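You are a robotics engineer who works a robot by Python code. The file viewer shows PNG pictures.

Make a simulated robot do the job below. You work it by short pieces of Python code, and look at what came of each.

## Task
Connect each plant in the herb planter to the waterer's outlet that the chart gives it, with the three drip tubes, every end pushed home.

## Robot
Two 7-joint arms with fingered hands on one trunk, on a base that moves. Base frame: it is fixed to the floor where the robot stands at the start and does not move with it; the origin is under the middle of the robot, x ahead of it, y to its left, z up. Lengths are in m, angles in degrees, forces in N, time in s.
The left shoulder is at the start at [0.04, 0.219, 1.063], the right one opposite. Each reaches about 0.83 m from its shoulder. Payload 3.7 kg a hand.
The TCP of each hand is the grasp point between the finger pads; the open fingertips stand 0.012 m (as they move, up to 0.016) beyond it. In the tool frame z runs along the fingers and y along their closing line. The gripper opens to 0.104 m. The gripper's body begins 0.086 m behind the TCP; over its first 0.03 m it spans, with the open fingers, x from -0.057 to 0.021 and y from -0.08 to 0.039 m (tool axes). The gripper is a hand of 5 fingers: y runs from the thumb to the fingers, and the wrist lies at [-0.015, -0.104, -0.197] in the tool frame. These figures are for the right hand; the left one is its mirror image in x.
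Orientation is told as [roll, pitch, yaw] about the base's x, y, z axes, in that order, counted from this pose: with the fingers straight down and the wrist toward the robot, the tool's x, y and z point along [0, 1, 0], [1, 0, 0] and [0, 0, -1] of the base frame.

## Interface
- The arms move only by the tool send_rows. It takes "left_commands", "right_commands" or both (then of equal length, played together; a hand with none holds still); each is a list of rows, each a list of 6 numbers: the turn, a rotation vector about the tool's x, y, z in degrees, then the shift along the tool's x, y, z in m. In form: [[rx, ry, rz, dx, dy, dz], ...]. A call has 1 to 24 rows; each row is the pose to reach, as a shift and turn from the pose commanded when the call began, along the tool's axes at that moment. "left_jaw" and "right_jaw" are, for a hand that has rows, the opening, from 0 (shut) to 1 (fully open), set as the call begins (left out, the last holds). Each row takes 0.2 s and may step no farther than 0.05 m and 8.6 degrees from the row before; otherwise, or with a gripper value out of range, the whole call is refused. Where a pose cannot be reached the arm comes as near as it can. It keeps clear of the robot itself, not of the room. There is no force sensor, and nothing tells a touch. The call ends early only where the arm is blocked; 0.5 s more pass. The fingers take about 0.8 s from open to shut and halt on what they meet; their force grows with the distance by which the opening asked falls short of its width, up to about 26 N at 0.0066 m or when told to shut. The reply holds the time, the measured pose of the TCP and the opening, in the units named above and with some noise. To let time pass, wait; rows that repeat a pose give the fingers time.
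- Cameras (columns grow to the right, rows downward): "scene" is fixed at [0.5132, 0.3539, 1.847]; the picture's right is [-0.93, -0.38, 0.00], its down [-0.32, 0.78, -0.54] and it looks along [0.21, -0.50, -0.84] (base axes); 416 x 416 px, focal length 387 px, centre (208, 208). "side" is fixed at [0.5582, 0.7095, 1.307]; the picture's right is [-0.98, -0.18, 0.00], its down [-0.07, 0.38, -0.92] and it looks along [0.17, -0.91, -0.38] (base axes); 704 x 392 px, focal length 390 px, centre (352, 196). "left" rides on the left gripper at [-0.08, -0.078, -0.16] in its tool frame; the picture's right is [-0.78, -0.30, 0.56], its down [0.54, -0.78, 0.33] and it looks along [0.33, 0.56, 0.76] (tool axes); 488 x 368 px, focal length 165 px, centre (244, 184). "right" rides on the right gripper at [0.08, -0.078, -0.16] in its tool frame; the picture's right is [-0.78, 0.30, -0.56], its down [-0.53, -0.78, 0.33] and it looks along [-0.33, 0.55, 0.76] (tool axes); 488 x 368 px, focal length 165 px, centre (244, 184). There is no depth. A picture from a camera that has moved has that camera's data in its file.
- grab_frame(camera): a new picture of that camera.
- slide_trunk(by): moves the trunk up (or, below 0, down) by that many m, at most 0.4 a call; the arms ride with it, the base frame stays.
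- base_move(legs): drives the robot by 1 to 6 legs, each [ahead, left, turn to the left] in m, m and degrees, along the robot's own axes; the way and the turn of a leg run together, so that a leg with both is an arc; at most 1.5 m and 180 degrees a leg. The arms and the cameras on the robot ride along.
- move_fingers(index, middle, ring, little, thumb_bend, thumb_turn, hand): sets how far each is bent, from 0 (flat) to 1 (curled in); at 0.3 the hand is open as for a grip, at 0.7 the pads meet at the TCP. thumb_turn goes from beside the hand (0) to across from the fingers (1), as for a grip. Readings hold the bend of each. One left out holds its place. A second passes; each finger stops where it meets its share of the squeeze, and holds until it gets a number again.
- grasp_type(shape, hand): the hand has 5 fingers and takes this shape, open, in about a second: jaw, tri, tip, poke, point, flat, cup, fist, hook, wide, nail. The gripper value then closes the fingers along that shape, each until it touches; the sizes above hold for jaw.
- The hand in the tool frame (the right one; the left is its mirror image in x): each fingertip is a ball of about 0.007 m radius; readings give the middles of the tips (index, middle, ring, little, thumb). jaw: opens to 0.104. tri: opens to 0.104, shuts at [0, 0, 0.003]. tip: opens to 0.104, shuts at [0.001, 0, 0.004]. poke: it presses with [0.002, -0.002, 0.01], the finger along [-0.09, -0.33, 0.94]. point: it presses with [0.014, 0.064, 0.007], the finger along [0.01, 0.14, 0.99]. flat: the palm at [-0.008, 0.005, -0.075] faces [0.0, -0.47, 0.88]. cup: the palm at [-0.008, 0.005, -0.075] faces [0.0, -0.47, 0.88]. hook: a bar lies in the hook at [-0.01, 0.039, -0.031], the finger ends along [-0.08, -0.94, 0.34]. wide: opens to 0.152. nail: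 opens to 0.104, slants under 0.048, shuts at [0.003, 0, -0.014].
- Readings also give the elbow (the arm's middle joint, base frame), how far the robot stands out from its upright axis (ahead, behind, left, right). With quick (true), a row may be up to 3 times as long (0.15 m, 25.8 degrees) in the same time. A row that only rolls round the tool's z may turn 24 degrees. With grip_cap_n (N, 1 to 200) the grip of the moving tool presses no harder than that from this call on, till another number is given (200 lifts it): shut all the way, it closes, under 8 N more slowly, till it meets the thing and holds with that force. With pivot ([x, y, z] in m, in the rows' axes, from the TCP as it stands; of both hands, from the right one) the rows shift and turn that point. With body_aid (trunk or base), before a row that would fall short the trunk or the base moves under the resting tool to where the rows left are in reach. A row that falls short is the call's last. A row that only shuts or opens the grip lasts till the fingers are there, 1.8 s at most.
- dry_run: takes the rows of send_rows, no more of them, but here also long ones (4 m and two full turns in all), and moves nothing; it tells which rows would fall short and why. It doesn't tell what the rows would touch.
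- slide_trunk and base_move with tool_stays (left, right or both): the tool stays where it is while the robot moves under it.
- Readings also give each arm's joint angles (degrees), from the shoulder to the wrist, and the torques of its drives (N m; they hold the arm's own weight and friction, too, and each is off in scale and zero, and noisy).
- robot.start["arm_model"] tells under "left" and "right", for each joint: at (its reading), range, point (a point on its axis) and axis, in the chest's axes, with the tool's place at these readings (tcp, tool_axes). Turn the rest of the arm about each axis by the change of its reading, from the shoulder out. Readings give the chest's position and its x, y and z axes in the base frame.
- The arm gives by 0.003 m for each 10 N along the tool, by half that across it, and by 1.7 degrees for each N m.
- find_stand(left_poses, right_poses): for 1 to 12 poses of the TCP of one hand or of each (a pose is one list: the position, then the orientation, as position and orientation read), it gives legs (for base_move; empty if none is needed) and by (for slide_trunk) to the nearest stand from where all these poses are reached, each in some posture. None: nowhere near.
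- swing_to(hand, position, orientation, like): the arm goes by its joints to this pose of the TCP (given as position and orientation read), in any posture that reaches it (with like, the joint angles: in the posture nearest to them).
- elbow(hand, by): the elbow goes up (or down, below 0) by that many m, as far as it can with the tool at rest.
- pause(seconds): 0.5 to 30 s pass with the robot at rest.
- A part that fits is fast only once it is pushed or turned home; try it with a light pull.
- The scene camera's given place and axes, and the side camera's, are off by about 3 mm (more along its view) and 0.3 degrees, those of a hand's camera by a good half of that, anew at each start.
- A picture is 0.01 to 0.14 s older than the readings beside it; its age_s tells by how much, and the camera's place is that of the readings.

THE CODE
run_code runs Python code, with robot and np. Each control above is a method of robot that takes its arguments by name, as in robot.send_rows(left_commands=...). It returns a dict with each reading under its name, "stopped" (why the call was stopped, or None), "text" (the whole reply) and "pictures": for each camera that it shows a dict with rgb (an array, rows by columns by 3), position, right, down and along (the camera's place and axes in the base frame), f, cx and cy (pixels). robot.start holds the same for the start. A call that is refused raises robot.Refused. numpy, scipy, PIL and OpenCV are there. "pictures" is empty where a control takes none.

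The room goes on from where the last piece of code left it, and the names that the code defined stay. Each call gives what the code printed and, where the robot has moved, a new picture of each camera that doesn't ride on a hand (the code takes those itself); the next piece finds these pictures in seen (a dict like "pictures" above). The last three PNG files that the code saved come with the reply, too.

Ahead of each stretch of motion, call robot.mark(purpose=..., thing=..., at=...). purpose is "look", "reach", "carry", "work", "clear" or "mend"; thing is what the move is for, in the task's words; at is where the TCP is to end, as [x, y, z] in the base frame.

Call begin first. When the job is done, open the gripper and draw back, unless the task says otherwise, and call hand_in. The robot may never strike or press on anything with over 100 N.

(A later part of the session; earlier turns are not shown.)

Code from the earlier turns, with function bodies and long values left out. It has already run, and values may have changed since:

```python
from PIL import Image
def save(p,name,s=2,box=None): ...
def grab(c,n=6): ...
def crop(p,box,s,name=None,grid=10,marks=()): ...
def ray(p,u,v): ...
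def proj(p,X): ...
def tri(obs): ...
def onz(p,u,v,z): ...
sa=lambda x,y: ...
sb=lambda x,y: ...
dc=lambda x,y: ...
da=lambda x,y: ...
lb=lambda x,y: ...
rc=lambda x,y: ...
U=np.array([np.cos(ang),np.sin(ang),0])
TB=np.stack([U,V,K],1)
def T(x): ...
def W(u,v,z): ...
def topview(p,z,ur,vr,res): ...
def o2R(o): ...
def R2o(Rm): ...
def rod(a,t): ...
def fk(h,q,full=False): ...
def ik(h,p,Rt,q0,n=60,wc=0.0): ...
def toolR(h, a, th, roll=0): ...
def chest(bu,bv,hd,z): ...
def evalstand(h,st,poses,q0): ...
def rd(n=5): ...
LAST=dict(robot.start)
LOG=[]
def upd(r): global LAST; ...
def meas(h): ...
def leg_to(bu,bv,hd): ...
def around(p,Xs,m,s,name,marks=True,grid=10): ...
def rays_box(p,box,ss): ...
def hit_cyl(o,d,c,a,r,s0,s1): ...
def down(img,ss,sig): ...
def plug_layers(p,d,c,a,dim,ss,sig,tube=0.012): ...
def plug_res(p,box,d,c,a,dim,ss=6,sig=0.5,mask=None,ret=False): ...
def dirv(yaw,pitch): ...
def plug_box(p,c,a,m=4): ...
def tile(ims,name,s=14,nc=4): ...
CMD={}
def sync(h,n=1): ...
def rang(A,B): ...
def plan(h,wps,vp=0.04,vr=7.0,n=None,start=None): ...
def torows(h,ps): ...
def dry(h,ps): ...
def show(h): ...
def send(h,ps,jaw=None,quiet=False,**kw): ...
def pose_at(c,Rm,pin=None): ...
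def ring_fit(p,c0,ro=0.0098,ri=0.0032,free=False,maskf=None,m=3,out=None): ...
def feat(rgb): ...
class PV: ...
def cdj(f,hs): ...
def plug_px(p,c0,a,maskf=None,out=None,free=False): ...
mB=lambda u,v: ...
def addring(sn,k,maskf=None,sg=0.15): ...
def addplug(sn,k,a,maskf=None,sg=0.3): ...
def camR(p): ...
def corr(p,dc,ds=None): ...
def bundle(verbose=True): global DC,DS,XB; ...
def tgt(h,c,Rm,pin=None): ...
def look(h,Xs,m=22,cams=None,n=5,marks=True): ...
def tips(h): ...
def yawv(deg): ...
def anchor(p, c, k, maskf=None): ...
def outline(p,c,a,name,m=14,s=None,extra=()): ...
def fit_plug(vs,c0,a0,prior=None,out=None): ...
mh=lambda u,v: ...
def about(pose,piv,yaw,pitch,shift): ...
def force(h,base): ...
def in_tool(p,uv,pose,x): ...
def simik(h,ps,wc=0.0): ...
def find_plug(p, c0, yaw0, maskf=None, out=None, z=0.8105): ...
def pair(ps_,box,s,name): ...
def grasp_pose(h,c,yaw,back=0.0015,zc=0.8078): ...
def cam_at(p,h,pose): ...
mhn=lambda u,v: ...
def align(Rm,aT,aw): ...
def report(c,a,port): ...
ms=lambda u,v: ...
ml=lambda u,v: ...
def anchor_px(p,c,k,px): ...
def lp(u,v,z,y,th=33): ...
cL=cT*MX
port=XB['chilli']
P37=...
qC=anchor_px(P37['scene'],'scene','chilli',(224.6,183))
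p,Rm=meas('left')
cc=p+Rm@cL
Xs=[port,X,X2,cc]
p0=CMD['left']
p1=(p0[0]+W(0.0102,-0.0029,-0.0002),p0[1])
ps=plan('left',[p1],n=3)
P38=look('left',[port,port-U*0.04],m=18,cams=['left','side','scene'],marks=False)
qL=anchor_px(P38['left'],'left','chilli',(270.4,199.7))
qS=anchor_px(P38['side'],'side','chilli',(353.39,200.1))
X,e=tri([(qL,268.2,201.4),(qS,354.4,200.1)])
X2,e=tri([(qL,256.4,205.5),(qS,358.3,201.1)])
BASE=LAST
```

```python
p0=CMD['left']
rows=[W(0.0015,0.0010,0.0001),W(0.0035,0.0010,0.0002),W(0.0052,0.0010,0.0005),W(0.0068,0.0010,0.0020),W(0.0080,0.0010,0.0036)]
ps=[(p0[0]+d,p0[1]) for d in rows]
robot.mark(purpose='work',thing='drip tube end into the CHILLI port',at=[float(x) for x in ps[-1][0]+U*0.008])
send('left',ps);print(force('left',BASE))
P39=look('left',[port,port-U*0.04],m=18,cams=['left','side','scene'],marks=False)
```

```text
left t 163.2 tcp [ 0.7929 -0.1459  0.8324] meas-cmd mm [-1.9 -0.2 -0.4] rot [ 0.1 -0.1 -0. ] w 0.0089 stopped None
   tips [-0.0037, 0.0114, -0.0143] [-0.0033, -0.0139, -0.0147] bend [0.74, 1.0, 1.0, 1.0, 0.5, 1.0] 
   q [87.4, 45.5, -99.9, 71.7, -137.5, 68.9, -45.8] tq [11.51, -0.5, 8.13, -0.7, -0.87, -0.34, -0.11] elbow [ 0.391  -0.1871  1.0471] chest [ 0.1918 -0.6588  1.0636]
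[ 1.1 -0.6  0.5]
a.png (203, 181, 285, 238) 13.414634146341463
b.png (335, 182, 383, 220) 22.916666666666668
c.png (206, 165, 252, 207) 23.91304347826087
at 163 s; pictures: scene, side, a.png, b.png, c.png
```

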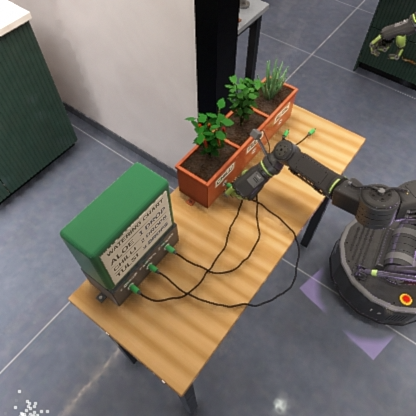

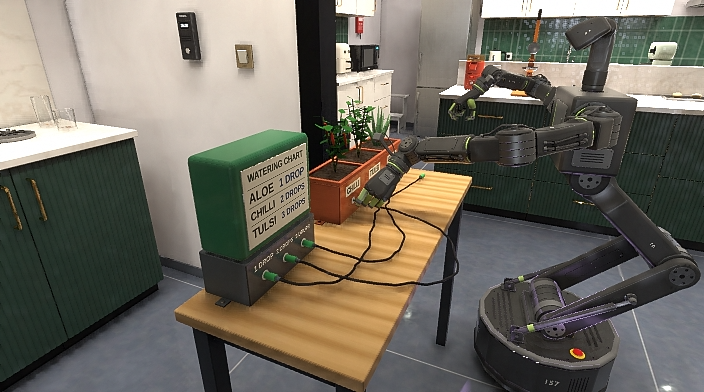

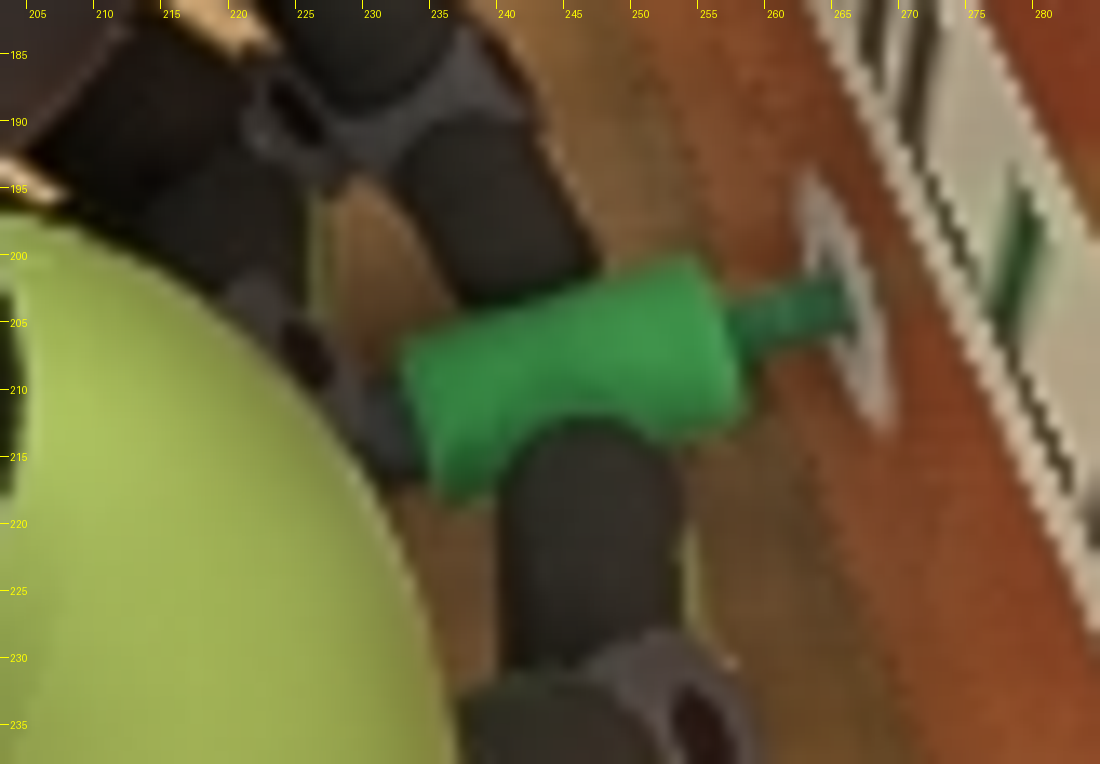

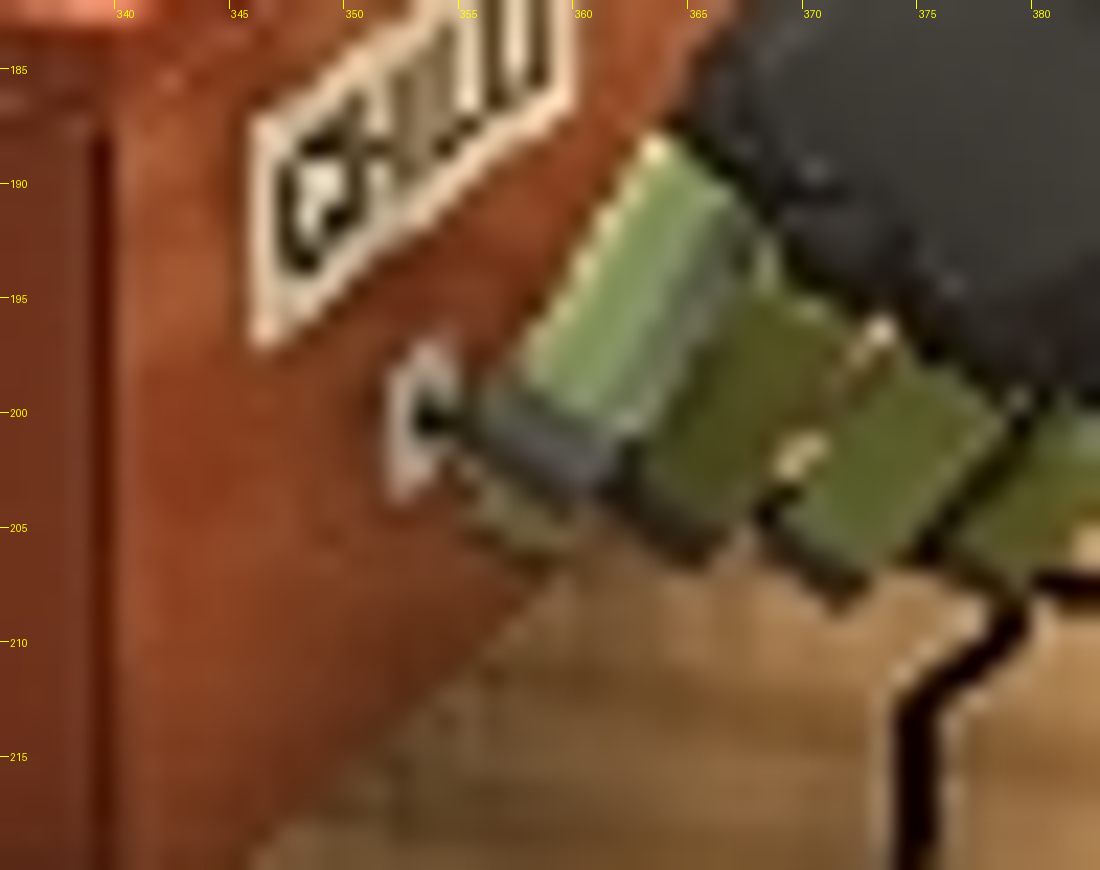

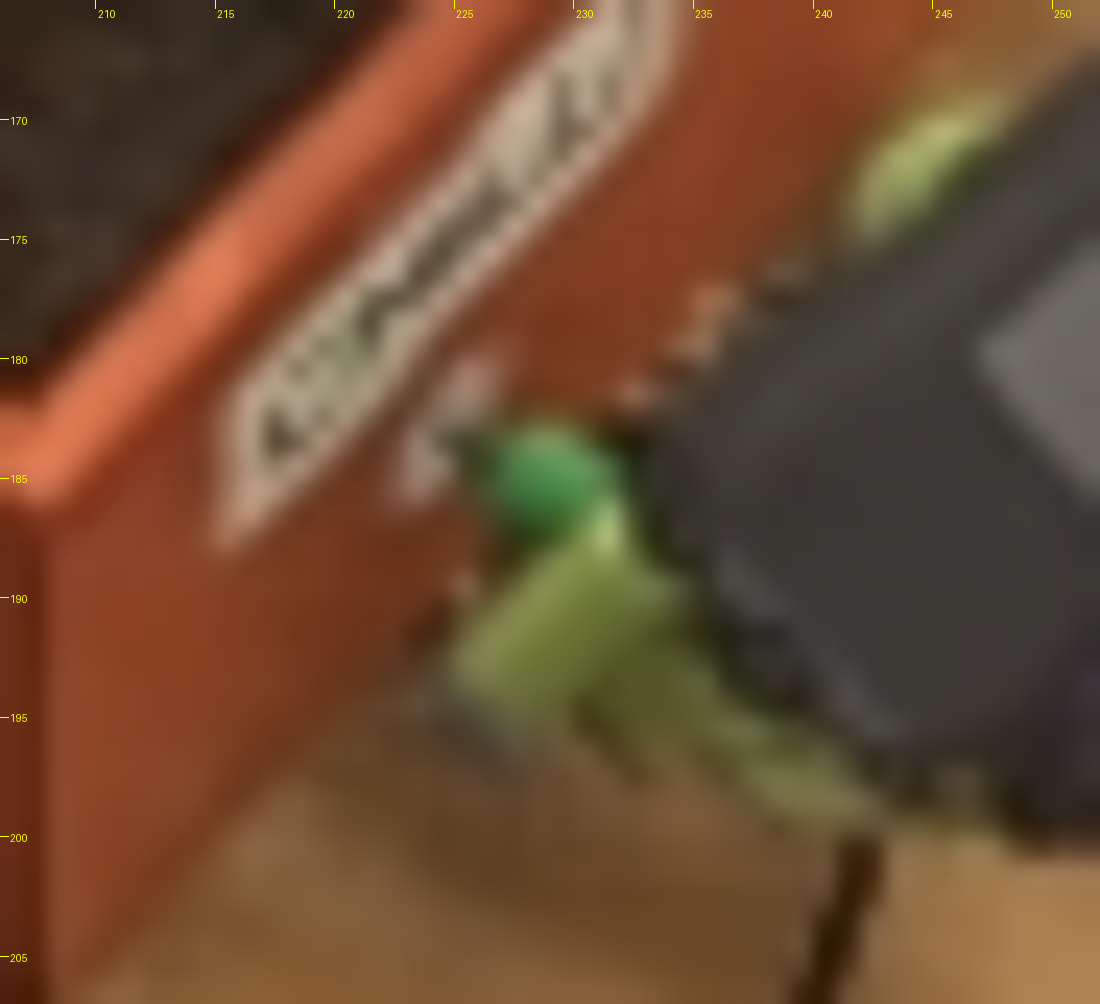

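```python
qL=anchor_px(P39['left'],'left','chilli',(266.0,203.5))
for pit in (-4,0,4):
    for yw in (-4,0,4):
        a=dirv(np.radians(yw),np.radians(pit));print(pit,yw,np.round(proj(qL,port-a*0.009),1),np.round(proj(qL,port-a*0.035),1))
```

```text
(p, c, a, name, m=14, s=None, extra=())
-4 -4 [258.1 204.9] [234.8 209.2]
-4 0 [258.3 205.4] [235.3 211.2]
-4 4 [258.5 205.9] [235.9 213.2]
0 -4 [258.1 205.2] [234.9 210.2]
0 0 [258.3 205.7] [235.4 212.2]
0 4 [258.5 206.2] [236.  214.2]
4 -4 [258.1 205.5] [235.2 211.2]
4 0 [258.3 206. ] [235.7 213.1]
4 4 [258.5 206.4] [236.3 215.1]
at 163 s; pictures: none, as the robot has not moved
```

```python
pH=CMD['left']
ps=[(pH[0]+U*d,pH[1]) for d in (0.002,0.005,0.008,0.011,0.0135,0.0155)]
send('left',ps,grip_cap_n=200);print(force('left',BASE))
P40=look('left',[port,port-U*0.04],m=18,cams=['left','side'],marks=False)
```

```text
left t 164.6 tcp [ 0.8028 -0.1442  0.8328] meas-cmd mm [-7.5  1.5 -0. ] rot [0.2 0.  0.3] w 0.0079 stopped None
   tips [-0.0038, 0.0115, -0.0135] [0.0017, -0.0123, -0.0163] bend [0.74, 1.0, 1.0, 1.0, 0.5, 1.0] 
   q [87.1, 43.0, -99.6, 67.4, -136.8, 68.0, -47.2] tq [13.59, -2.59, 9.85, -1.06, -1.6, -1.57, 0.12] elbow [ 0.4059 -0.1964  1.0472] chest [ 0.1901 -0.6578  1.0628]
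[8.9 0.4 1.4]
a.png (194, 183, 276, 240) 13.414634146341463
b.png (335, 182, 383, 220) 22.916666666666668
at 165 s; pictures: scene, side, a.png, b.png
```

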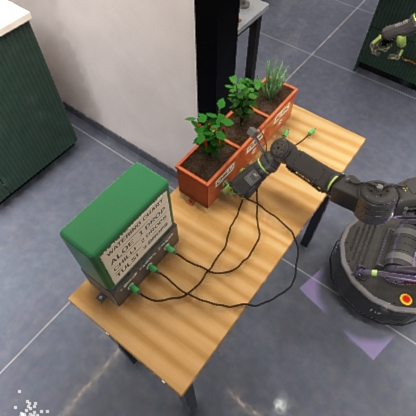

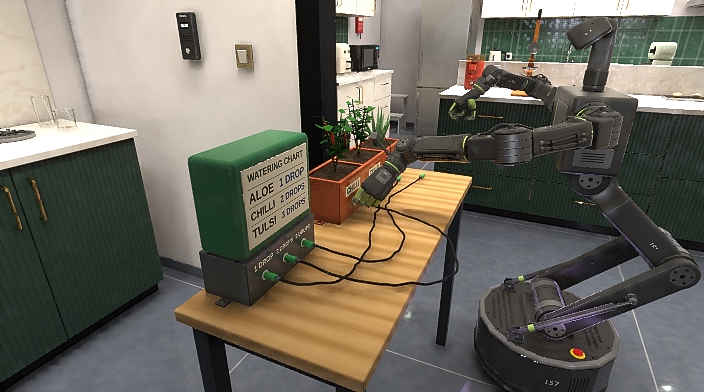

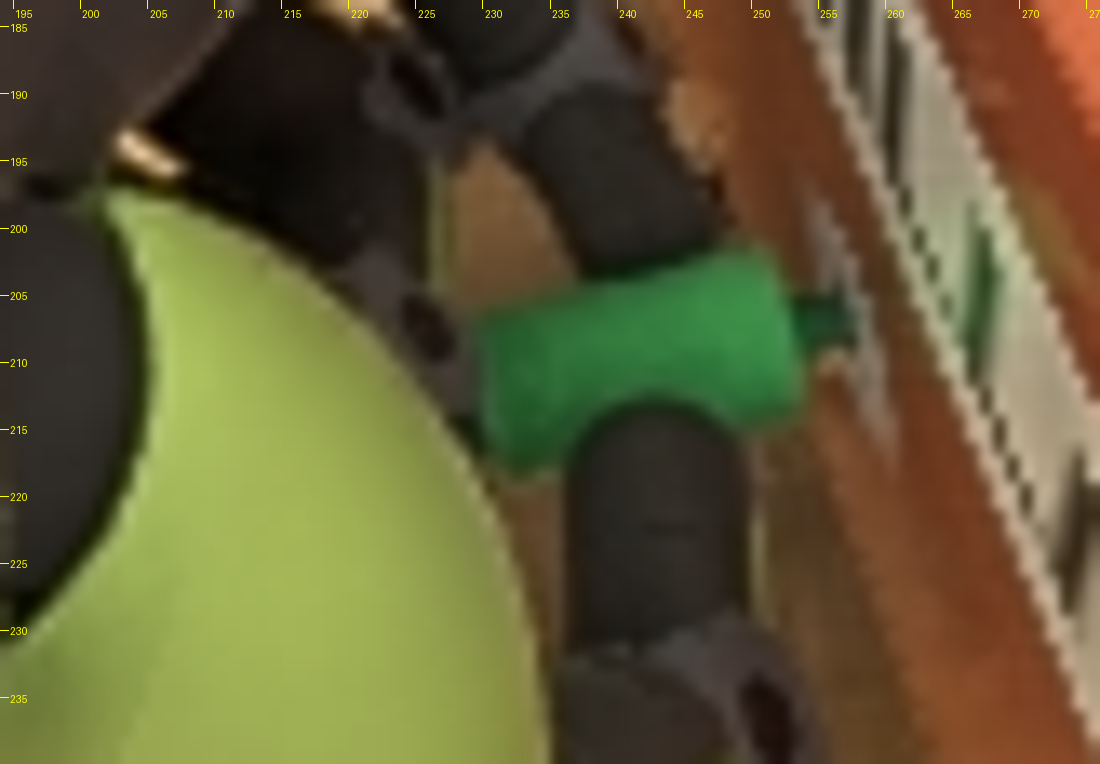

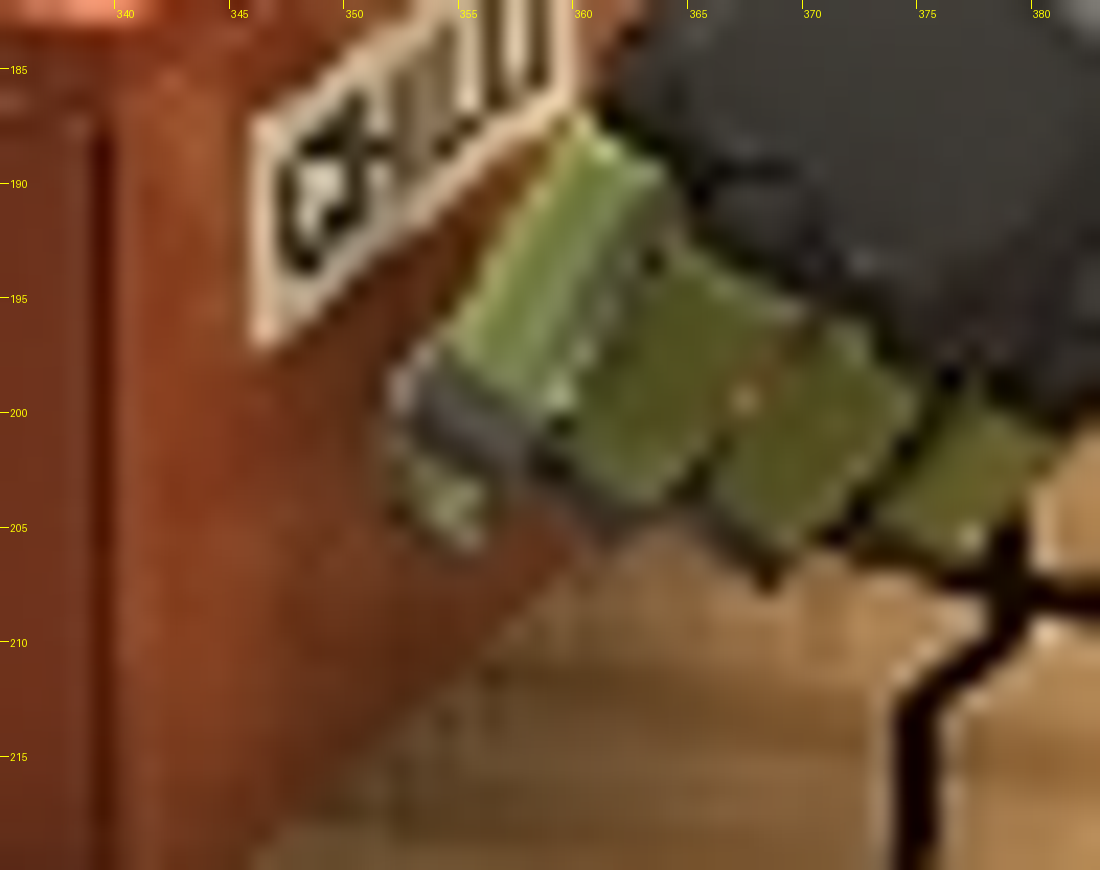

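```python
qL=anchor_px(P40['left'],'left','chilli',(257.4,206.6))
for pit in (-4,0,4):
    for yw in (-4,0,4):
        a=dirv(np.radians(yw),np.radians(pit));print(pit,yw,np.round(proj(qL,port-a*0.004),1),np.round(proj(qL,port-a*0.030),1))
outline(qL,port-U*0.0175,U,'a.png')
print([np.round((t-port)@TB*1e3,1) for t in tips('left')])
for L in LOG[-45:]:
    print(L['t'],np.round(T(np.array(L['left_position'])),4),L['left_grip_width'],L['left_fingertips'][0],L['left_fingertips'][4])
```

```text
-4 -4 [253.9 207.2] [230.6 211.4]
-4 0 [254.  207.4] [231.  213.1]
-4 4 [254.1 207.7] [231.5 214.8]
0 -4 [253.9 207.3] [230.8 212.2]
0 0 [254.  207.6] [231.1 214. ]
0 4 [254.  207.8] [231.7 215.6]
4 -4 [253.9 207.5] [231. 213.]
4 0 [254.  207.7] [231.4 214.7]
4 4 [254.1 207.9] [231.9 216.4]
[array([-12.5,  13.6,  -2.5]), array([-18.1, -10.3,  -3.2])]
29.9 [0.6781 0.4677 1.2561] 0.1037 [-0.006, 0.0587, 0.0034] [0.0004, -0.0585, 0.0027]
34.4 [0.6768 0.4676 1.2577] 0.1037 [-0.006, 0.0587, 0.0034] [0.0004, -0.0585, 0.0027]
36.4 [0.6771 0.4676 1.2576] 0.1037 [-0.006, 0.0587, 0.0034] [0.0004, -0.0585, 0.0027]
37.1 [0.6767 0.4674 1.2578] 0.1037 [-0.006, 0.0587, 0.0034] [0.0004, -0.0585, 0.0027]
38.4 [0.6771 0.4677 1.2575] 0.1037 [-0.006, 0.0587, 0.0034] [0.0004, -0.0585, 0.0027]
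42.3 [0.6769 0.4678 1.2576] 0.1037 [-0.006, 0.0587, 0.0034] [0.0004, -0.0585, 0.0027]
45.9 [0.6765 0.4676 1.2579] 0.1037 [-0.006, 0.0587, 0.0034] [0.0004, -0.0585, 0.0027]
46.7 [0.6769 0.4675 1.2575] 0.1037 [-0.006, 0.0587, 0.0034] [0.0004, -0.0585, 0.0027]
47.9 [0.6771 0.4677 1.2577] 0.1037 [-0.006, 0.0587, 0.0034] [0.0004, -0.0585, 0.0027]
51.6 [0.6768 0.4677 1.2576] 0.1037 [-0.006, 0.0587, 0.0034] [0.0004, -0.0585, 0.0027]
54.2 [0.6771 0.4676 1.2575] 0.1037 [-0.006, 0.0587, 0.0034] [0.0004, -0.0585, 0.0027]
55.1 [0.6771 0.4677 1.2576] 0.1037 [-0.006, 0.0587, 0.0034] [0.0004, -0.0585, 0.0027]
56.6 [0.6769 0.4674 1.2577] 0.1037 [-0.006, 0.0587, 0.0034] [0.0004, -0.0585, 0.0027]
58.1 [0.6767 0.4678 1.2577] 0.1037 [-0.006, 0.0587, 0.0034] [0.0004, -0.0585, 0.0027]
59.7 [0.6772 0.4677 1.2575] 0.1037 [-0.006, 0.0587, 0.0034] [0.0004, -0.0585, 0.0027]
63.3 [0.6771 0.4675 1.2577] 0.1037 [-0.006, 0.0587, 0.0034] [0.0004, -0.0585, 0.0027]
65.3 [0.6771 0.4677 1.2575] 0.1037 [-0.006, 0.0587, 0.0034] [0.0004, -0.0585, 0.0027]
82.5 [0.6762 0.4687 1.2562] 0.1037 [-0.006, 0.0587, 0.0034] [0.0004, -0.0585, 0.0027]
100.3 [0.6759 0.4684 1.2565] 0.1037 [-0.006, 0.0587, 0.0034] [0.0004, -0.0585, 0.0027]
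107.2 [0.6768 0.4689 1.2577] 0.1037 [-0.006, 0.0587, 0.0034] [0.0004, -0.0585, 0.0027]
108.6 [0.675  0.4685 1.2565] 0.1037 [-0.006, 0.0587, 0.0034] [0.0004, -0.0585, 0.0027]
110.1 [0.6763 0.4685 1.2572] 0.1037 [-0.006, 0.0587, 0.0034] [0.0004, -0.0585, 0.0027]
114.4 [0.6769 0.4669 1.2581] 0.1037 [-0.006, 0.0587, 0.0034] [0.0004, -0.0585, 0.0027]
115.7 [0.6766 0.467  1.2582] 0.1037 [-0.006, 0.0587, 0.0034] [0.0004, -0.0585, 0.0027]
117.1 [0.6772 0.4669 1.2578] 0.1037 [-0.006, 0.0587, 0.0034] [0.0004, -0.0585, 0.0027]
118.4 [0.6768 0.4671 1.2581] 0.1037 [-0.006, 0.0587, 0.0034] [0.0004, -0.0585, 0.0027]
122.7 [0.6768 0.4672 1.2581] 0.1037 [-0.006, 0.0587, 0.0034] [0.0004, -0.0585, 0.0027]
128.3 [0.677  0.4673 1.258 ] 0.1037 [-0.006, 0.0587, 0.0034] [0.0004, -0.0585, 0.0027]
128.7 [0.677  0.4672 1.2581] 0.1037 [-0.006, 0.0587, 0.0034] [0.0004, -0.0585, 0.0027]
130.3 [0.6767 0.4674 1.2559] 0.1037 [-0.006, 0.0587, 0.0034] [0.0004, -0.0585, 0.0027]
132.2 [0.6748 0.4676 1.2576] 0.1037 [-0.006, 0.0587, 0.0034] [0.0004, -0.0585, 0.0027]
133.0 [0.6744 0.4675 1.2576] 0.1037 [-0.006, 0.0587, 0.0034] [0.0004, -0.0585, 0.0027]
134.5 [0.6785 0.4683 1.2568] 0.1037 [-0.006, 0.0587, 0.0034] [0.0004, -0.0585, 0.0027]
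139.1 [0.677  0.4662 1.2566] 0.1037 [-0.006, 0.0587, 0.0034] [0.0004, -0.0585, 0.0027]
145.6 [ 0.6749 -0.564   1.2579] 0.1037 [-0.006, 0.0587, 0.0034] [0.0004, -0.0585, 0.0027]
146.5 [ 0.6742 -0.5661  1.2566] 0.1017 [0.0001, 0.0565, 0.0032] [0.0004, -0.0585, 0.0027]
150.3 [ 0.5832 -0.5384  0.8275] 0.0289 [-0.0021, 0.0207, -0.0136] [-0.0023, -0.0217, -0.0153]
151.4 [ 0.5815 -0.5353  0.7965] 0.0289 [-0.0021, 0.0207, -0.0136] [-0.0023, -0.0217, -0.0153]
152.3 [ 0.5842 -0.5343  0.7961] 0.0193 [-0.0032, 0.0152, -0.0134] [-0.0017, -0.017, -0.0149]
153.4 [ 0.5835 -0.5343  0.7935] 0.0111 [-0.0037, 0.0114, -0.0143] [-0.0026, -0.0142, -0.0147]
155.2 [ 0.5839 -0.5347  0.8193] 0.0093 [-0.0037, 0.0114, -0.0143] [-0.0026, -0.0142, -0.0147]
160.7 [ 0.7765 -0.1441  0.831 ] 0.0085 [-0.0037, 0.0114, -0.0143] [-0.0043, -0.0133, -0.0153]
161.7 [ 0.787  -0.1475  0.8313] 0.0085 [-0.0037, 0.0114, -0.0143] [-0.0043, -0.0133, -0.0153]
163.2 [ 0.7929 -0.1459  0.8324] 0.0089 [-0.0037, 0.0114, -0.0143] [-0.0033, -0.0139, -0.0147]
164.6 [ 0.8028 -0.1442  0.8328] 0.0079 [-0.0038, 0.0115, -0.0135] [0.0017, -0.0123, -0.0163]
at 165 s; pictures: a.png
```

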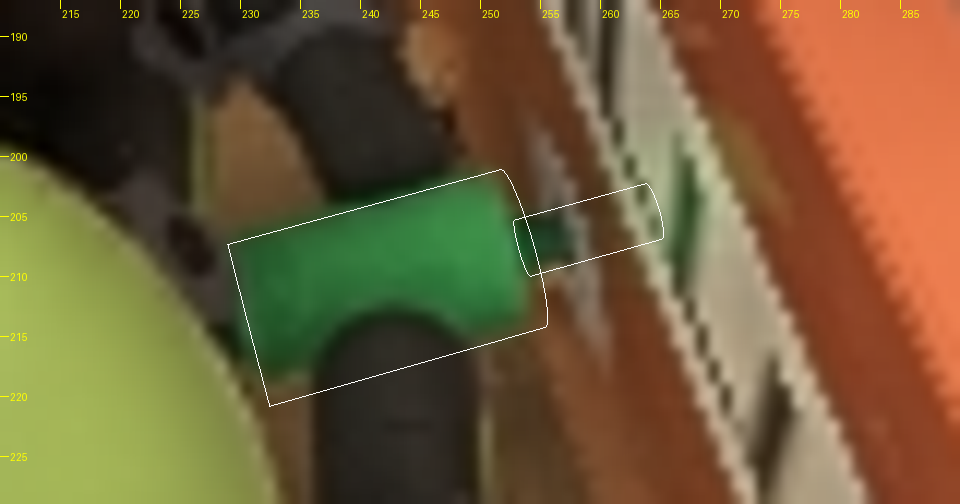

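```python
p0=CMD['left']
ps=[(p0[0]+d,p0[1]) for d in (W(0.0008,-0.0008,0),W(0.0022,-0.0014,0),W(0.0038,-0.0016,0),W(0.0055,-0.0016,0))]
send('left',ps);print(force('left',BASE))
print([np.round((t-port)@TB*1e3,1) for t in tips('left')])
P41=look('left',[port,port-U*0.04],m=18,cams=['left','side'],marks=False)
```

```text
left t 165.6 tcp [ 0.8062 -0.1446  0.8341] meas-cmd mm [-9.6  2.8  1.3] rot [ 0.3  -0.19  0.5 ] w 0.008 stopped None
   tips [-0.0038, 0.0115, -0.0135] [0.002, -0.0119, -0.0163] bend [0.74, 1.0, 1.0, 1.0, 0.5, 1.0] 
   q [87.0, 42.2, -99.5, 66.1, -136.6, 67.9, -47.5] tq [14.63, -4.08, 11.02, -0.55, -1.86, -2.34, 0.25] elbow [ 0.406  -0.1997  1.048 ] chest [ 0.1885 -0.6585  1.0624]
[12.6 -0.4  2.4]
[array([-9.2, 13.2, -1.1]), array([-15. , -10.3,  -2.1])]
a.png (191, 185, 274, 241) 13.25301204819277
b.png (335, 182, 383, 220) 22.916666666666668
at 166 s; pictures: scene, side, a.png, b.png
```

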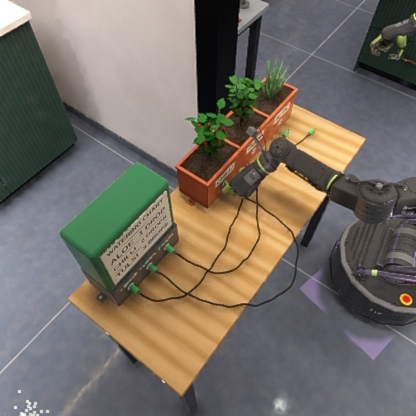

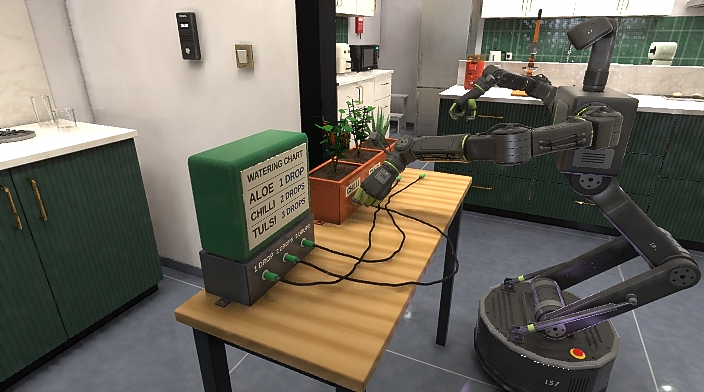

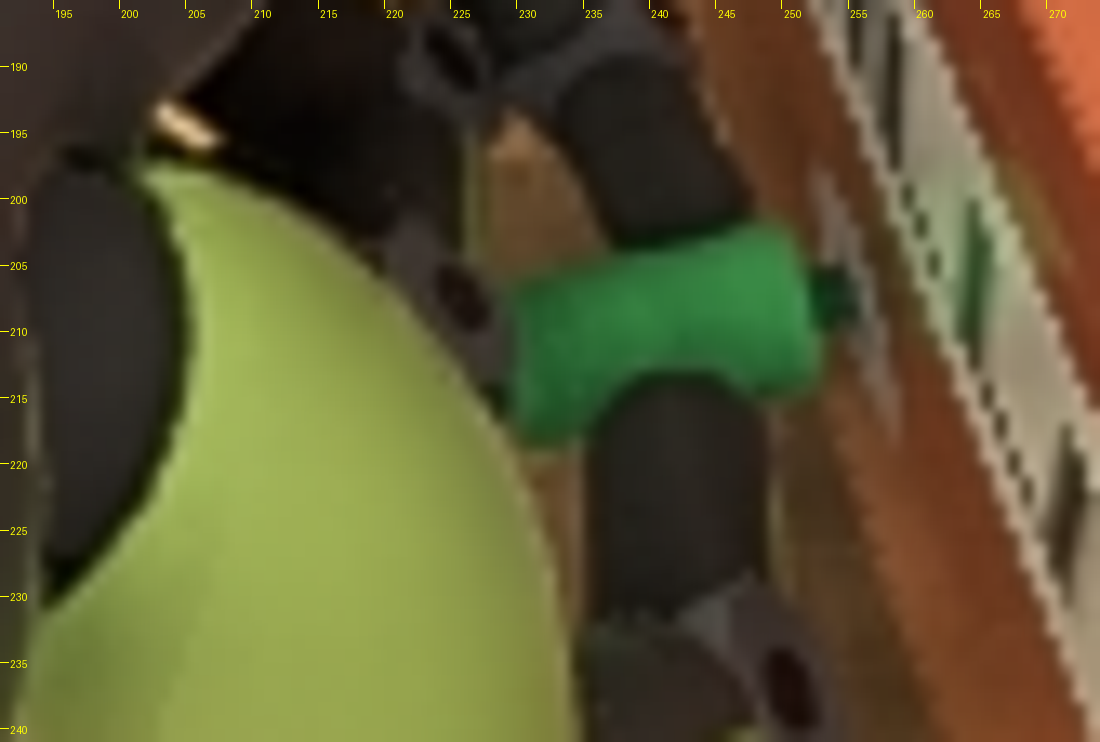

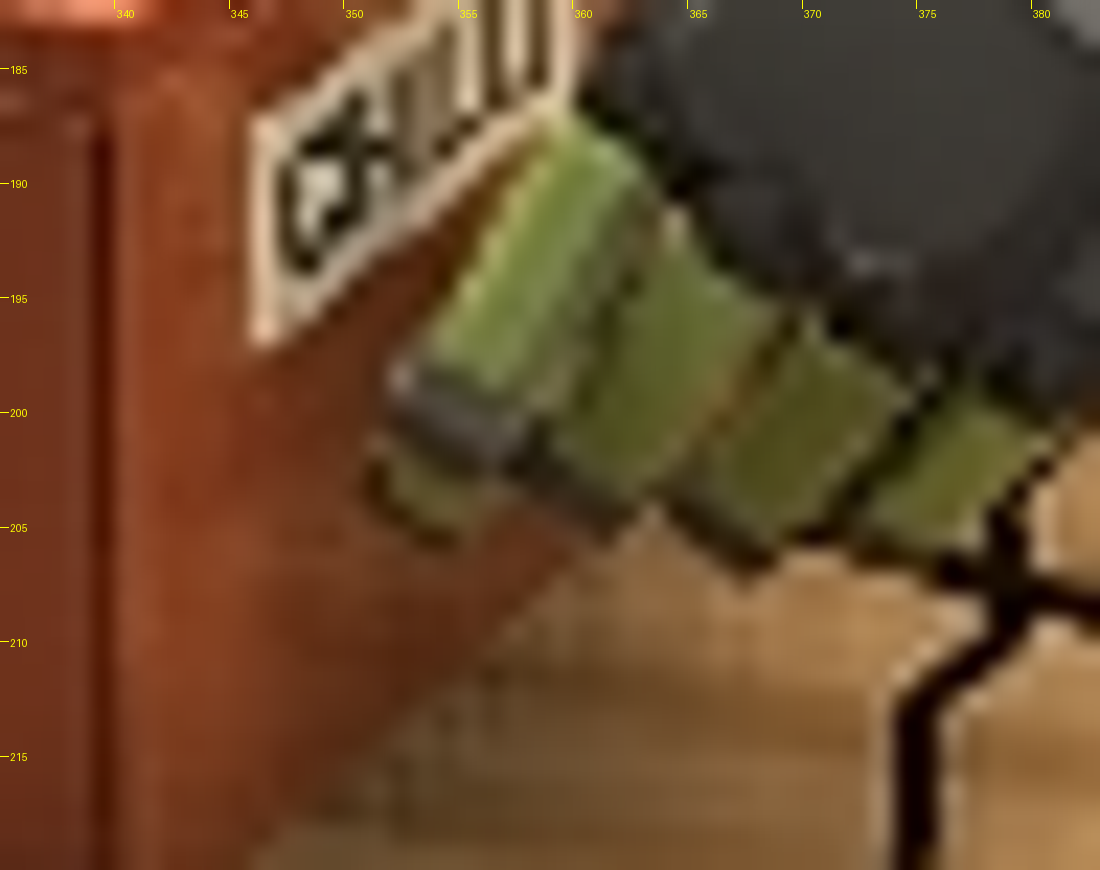

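```python
p0=CMD['left']
ps=[(p0[0]+d,p0[1]) for d in (W(0.0015,-0.0006,-0.0003),W(0.0032,-0.0012,-0.0006),W(0.005,-0.0016,-0.0008))]
send('left',ps);print(force('left',BASE))
print([np.round((t-port)@TB*1e3,1) for t in tips('left')])
P42=look('left',[port,port-U*0.04],m=18,cams=['left','side'],marks=False)
```

```text
left t 166.4 tcp [ 0.8119 -0.1457  0.8335] meas-cmd mm [-8.9  3.2  1.5] rot [ 0.3  -0.19  0.7 ] w 0.0083 stopped None
   tips [-0.0038, 0.0115, -0.0135] [0.0019, -0.0117, -0.017] bend [0.74, 1.0, 1.0, 1.0, 0.5, 1.0] 
   q [86.8, 41.1, -99.4, 64.4, -136.4, 67.5, -47.8] tq [14.64, -4.91, 10.85, -0.36, -1.87, -2.64, 0.24] elbow [ 0.411  -0.2055  1.0475] chest [ 0.1882 -0.6578  1.062 ]
[14.4 -0.4  1.6]
[array([-3.6, 12. , -1.7]), array([ -9.6, -11.3,  -2.1])]
a.png (188, 185, 271, 242) 13.25301204819277
b.png (335, 182, 383, 220) 22.916666666666668
at 166 s; pictures: scene, side, a.png, b.png
```

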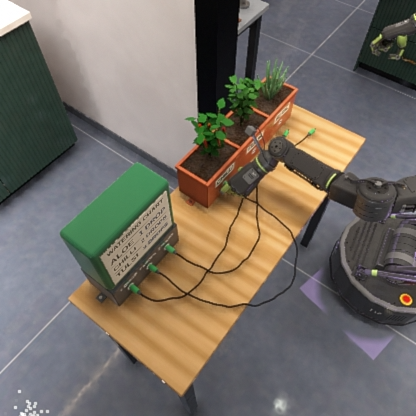

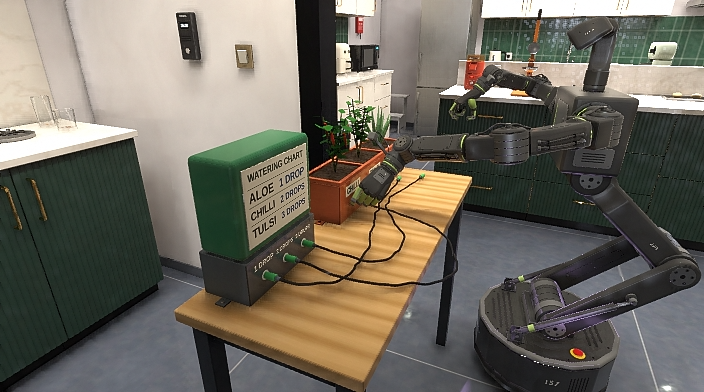

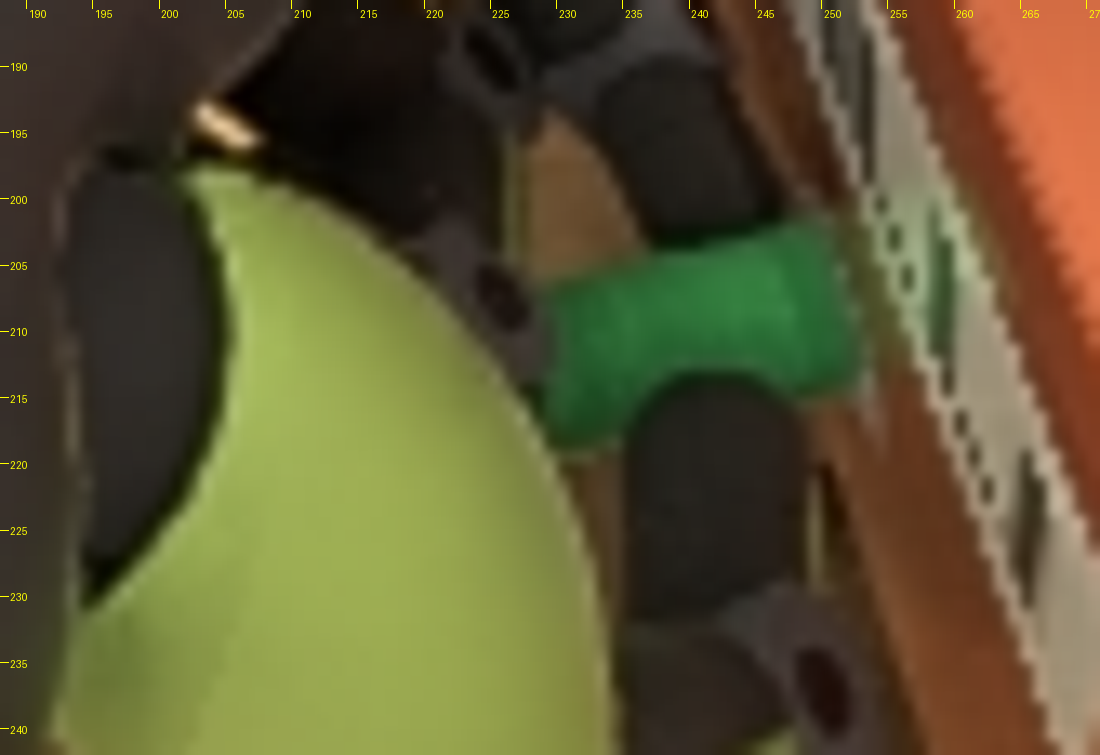

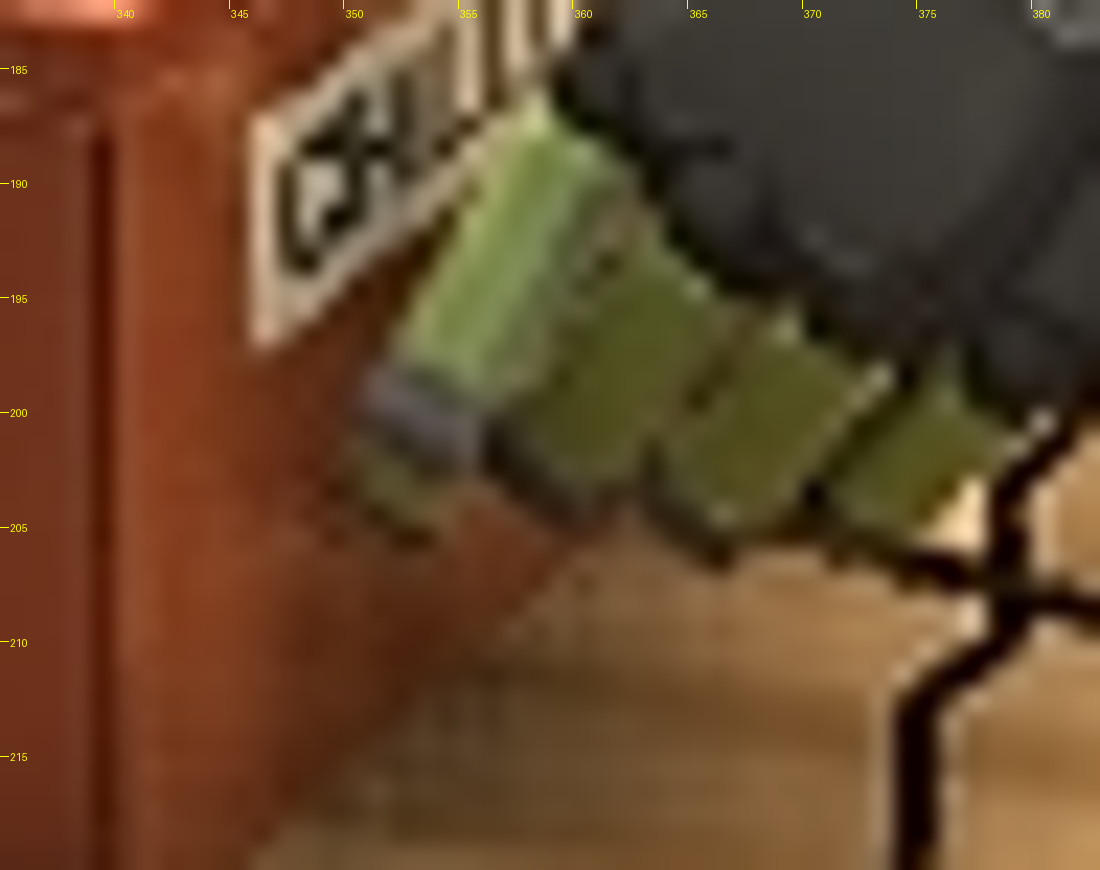

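```python
pF=CMD['left']
robot.mark(purpose='work',thing='light pull on the tube end in the CHILLI port',at=[float(x) for x in pF[0]-U*0.017])
ps=[(pF[0]+d,pF[1]) for d in (W(-0.004,0.0006,0.0003),W(-0.009,0.0014,0.0006),W(-0.0135,0.0022,0.0008),W(-0.0175,0.0026,0.0008))]
send('left',ps);print(force('left',BASE))
print([np.round((t-port)@TB*1e3,1) for t in tips('left')])
P43=look('left',[port,port-U*0.04],m=18,cams=['left','side'],marks=False)
```

```text
left t 167.5 tcp [ 0.8061 -0.1473  0.8326] meas-cmd mm [ 2.8 -0.9 -0.2] rot [ 0.11 -0.5  -0.  ] w 0.0064 stopped None
   tips [-0.0047, 0.0113, -0.0119] [-0.0019, -0.0124, -0.0157] bend [0.74, 1.0, 1.0, 1.0, 0.5, 1.0] 
   q [87.2, 43.7, -99.4, 68.7, -137.2, 68.1, -46.8] tq [10.47, 0.71, 6.35, 0.44, -0.02, 0.52, -0.34] elbow [ 0.4039 -0.1959  1.0464] chest [ 0.1941 -0.6578  1.0628]
[-6.1 -3.1 -0. ]
[array([-7.7, 10.4, -3.5]), array([-11.7, -13.3,  -2. ])]
a.png (191, 182, 273, 239) 13.414634146341463
b.png (335, 182, 383, 220) 22.916666666666668
at 167 s; pictures: scene, side, a.png, b.png
```

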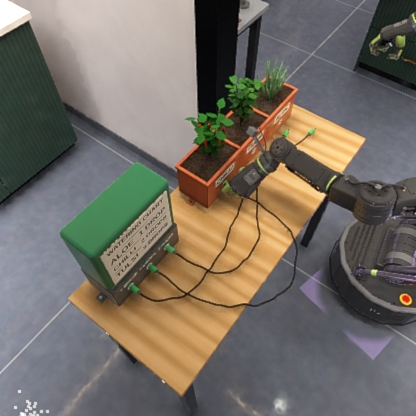

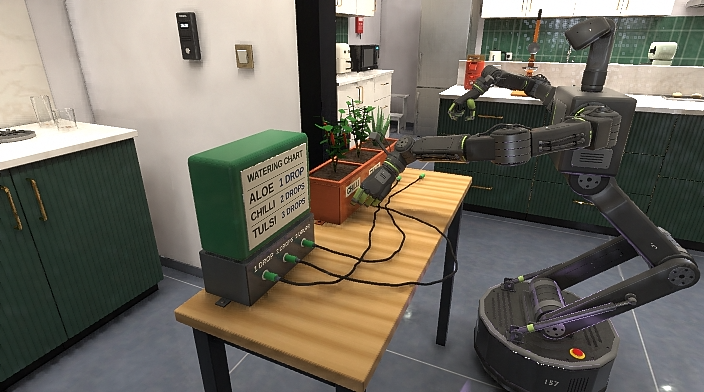

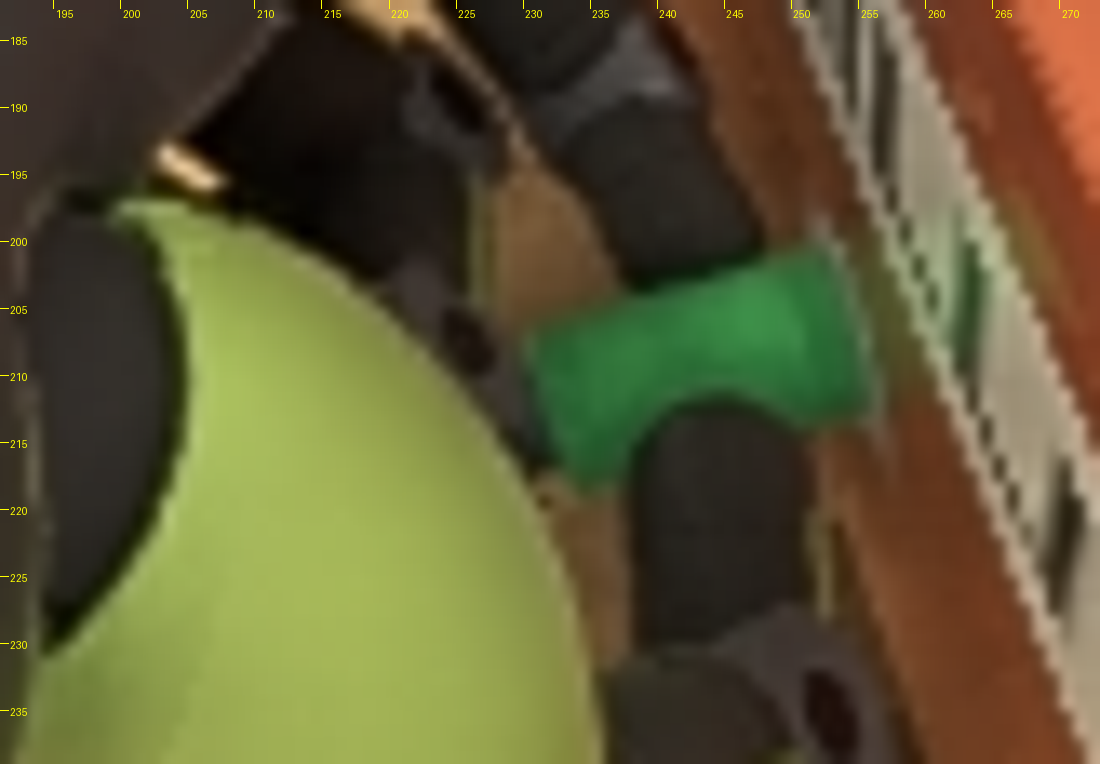

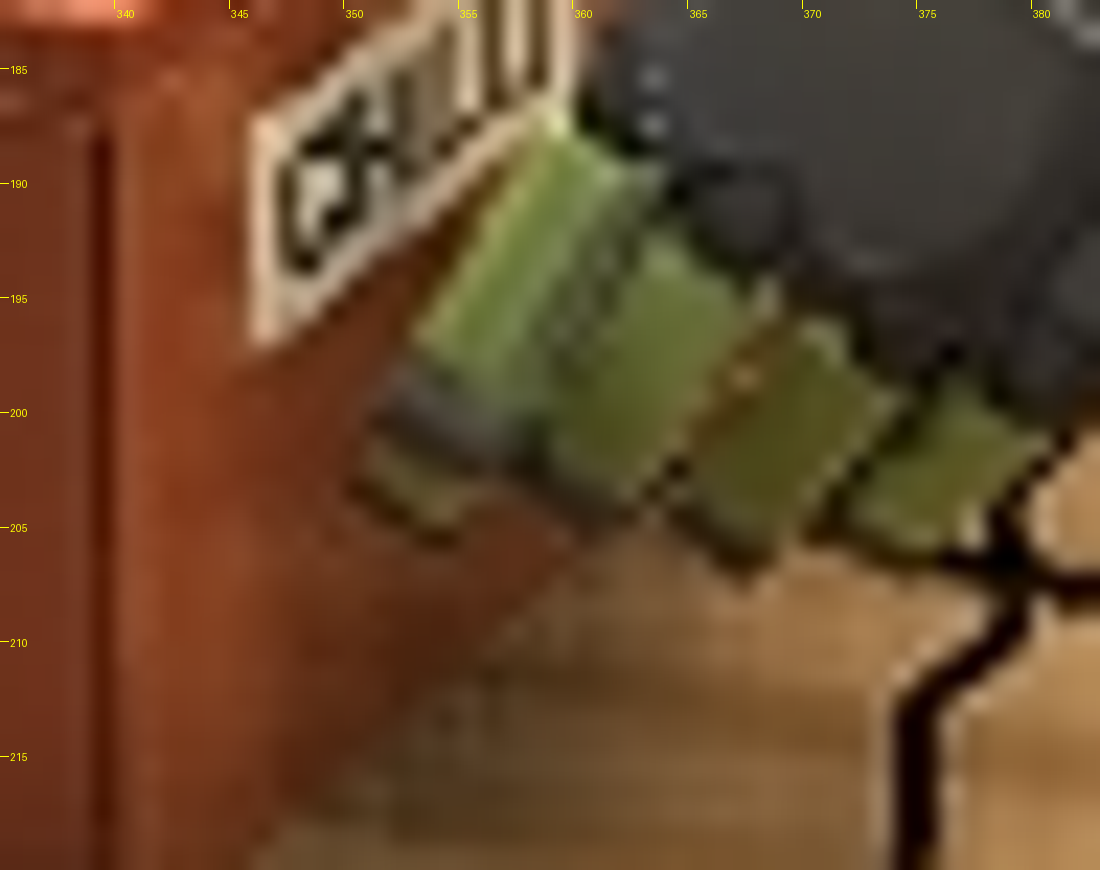

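```python
pr=grab('right',6);qr=corr(pr,DC['right'])
Image.fromarray(pr['rgb']).resize((976,736),Image.BICUBIC).save('a.png')
o=[]
cB,yB,e=find_plug(qr,XB['B2'],-97,out=o);print(T(cB),yB,e)
cA,yA,e=find_plug(qr,XB['A2'],-82,out=o);print(T(cA),yA,e)
psc=grab('scene',6);qs=corr(psc,DC['scene'])
print([ (T(c),y,e) for c,y,e in [find_plug(qs,XB['B2'],-97),find_plug(qs,XB['A2'],-82)]])
around(qr,[cA,cB,XB['aloe']],25,None,'b.png',grid=10)
around(qs,[cA,cB,XB['aloe'],XB['w1'],XB['chilli'],W(0.5,0,0.8)],20,None,'c.png',grid=10)
```

```text
[ 0.7125 -0.5508  0.8103] -97.27357266263135 8.293317814395763
[ 0.7818 -0.4859  0.8107] -82.04655990344817 14.508714718388022
[(array([ 0.7121, -0.5514,  0.8103]), np.float64(-99.3437592011275), np.float64(6.925539451166933)), (array([ 0.7789, -0.487 ,  0.8107]), np.float64(-78.45809627121126), np.float64(10.376560757429862))]
b.png (81, 35, 149, 135) 11.0
c.png (110, 102, 330, 306) 5.0
at 167 s; pictures: a.png, b.png, c.png
```

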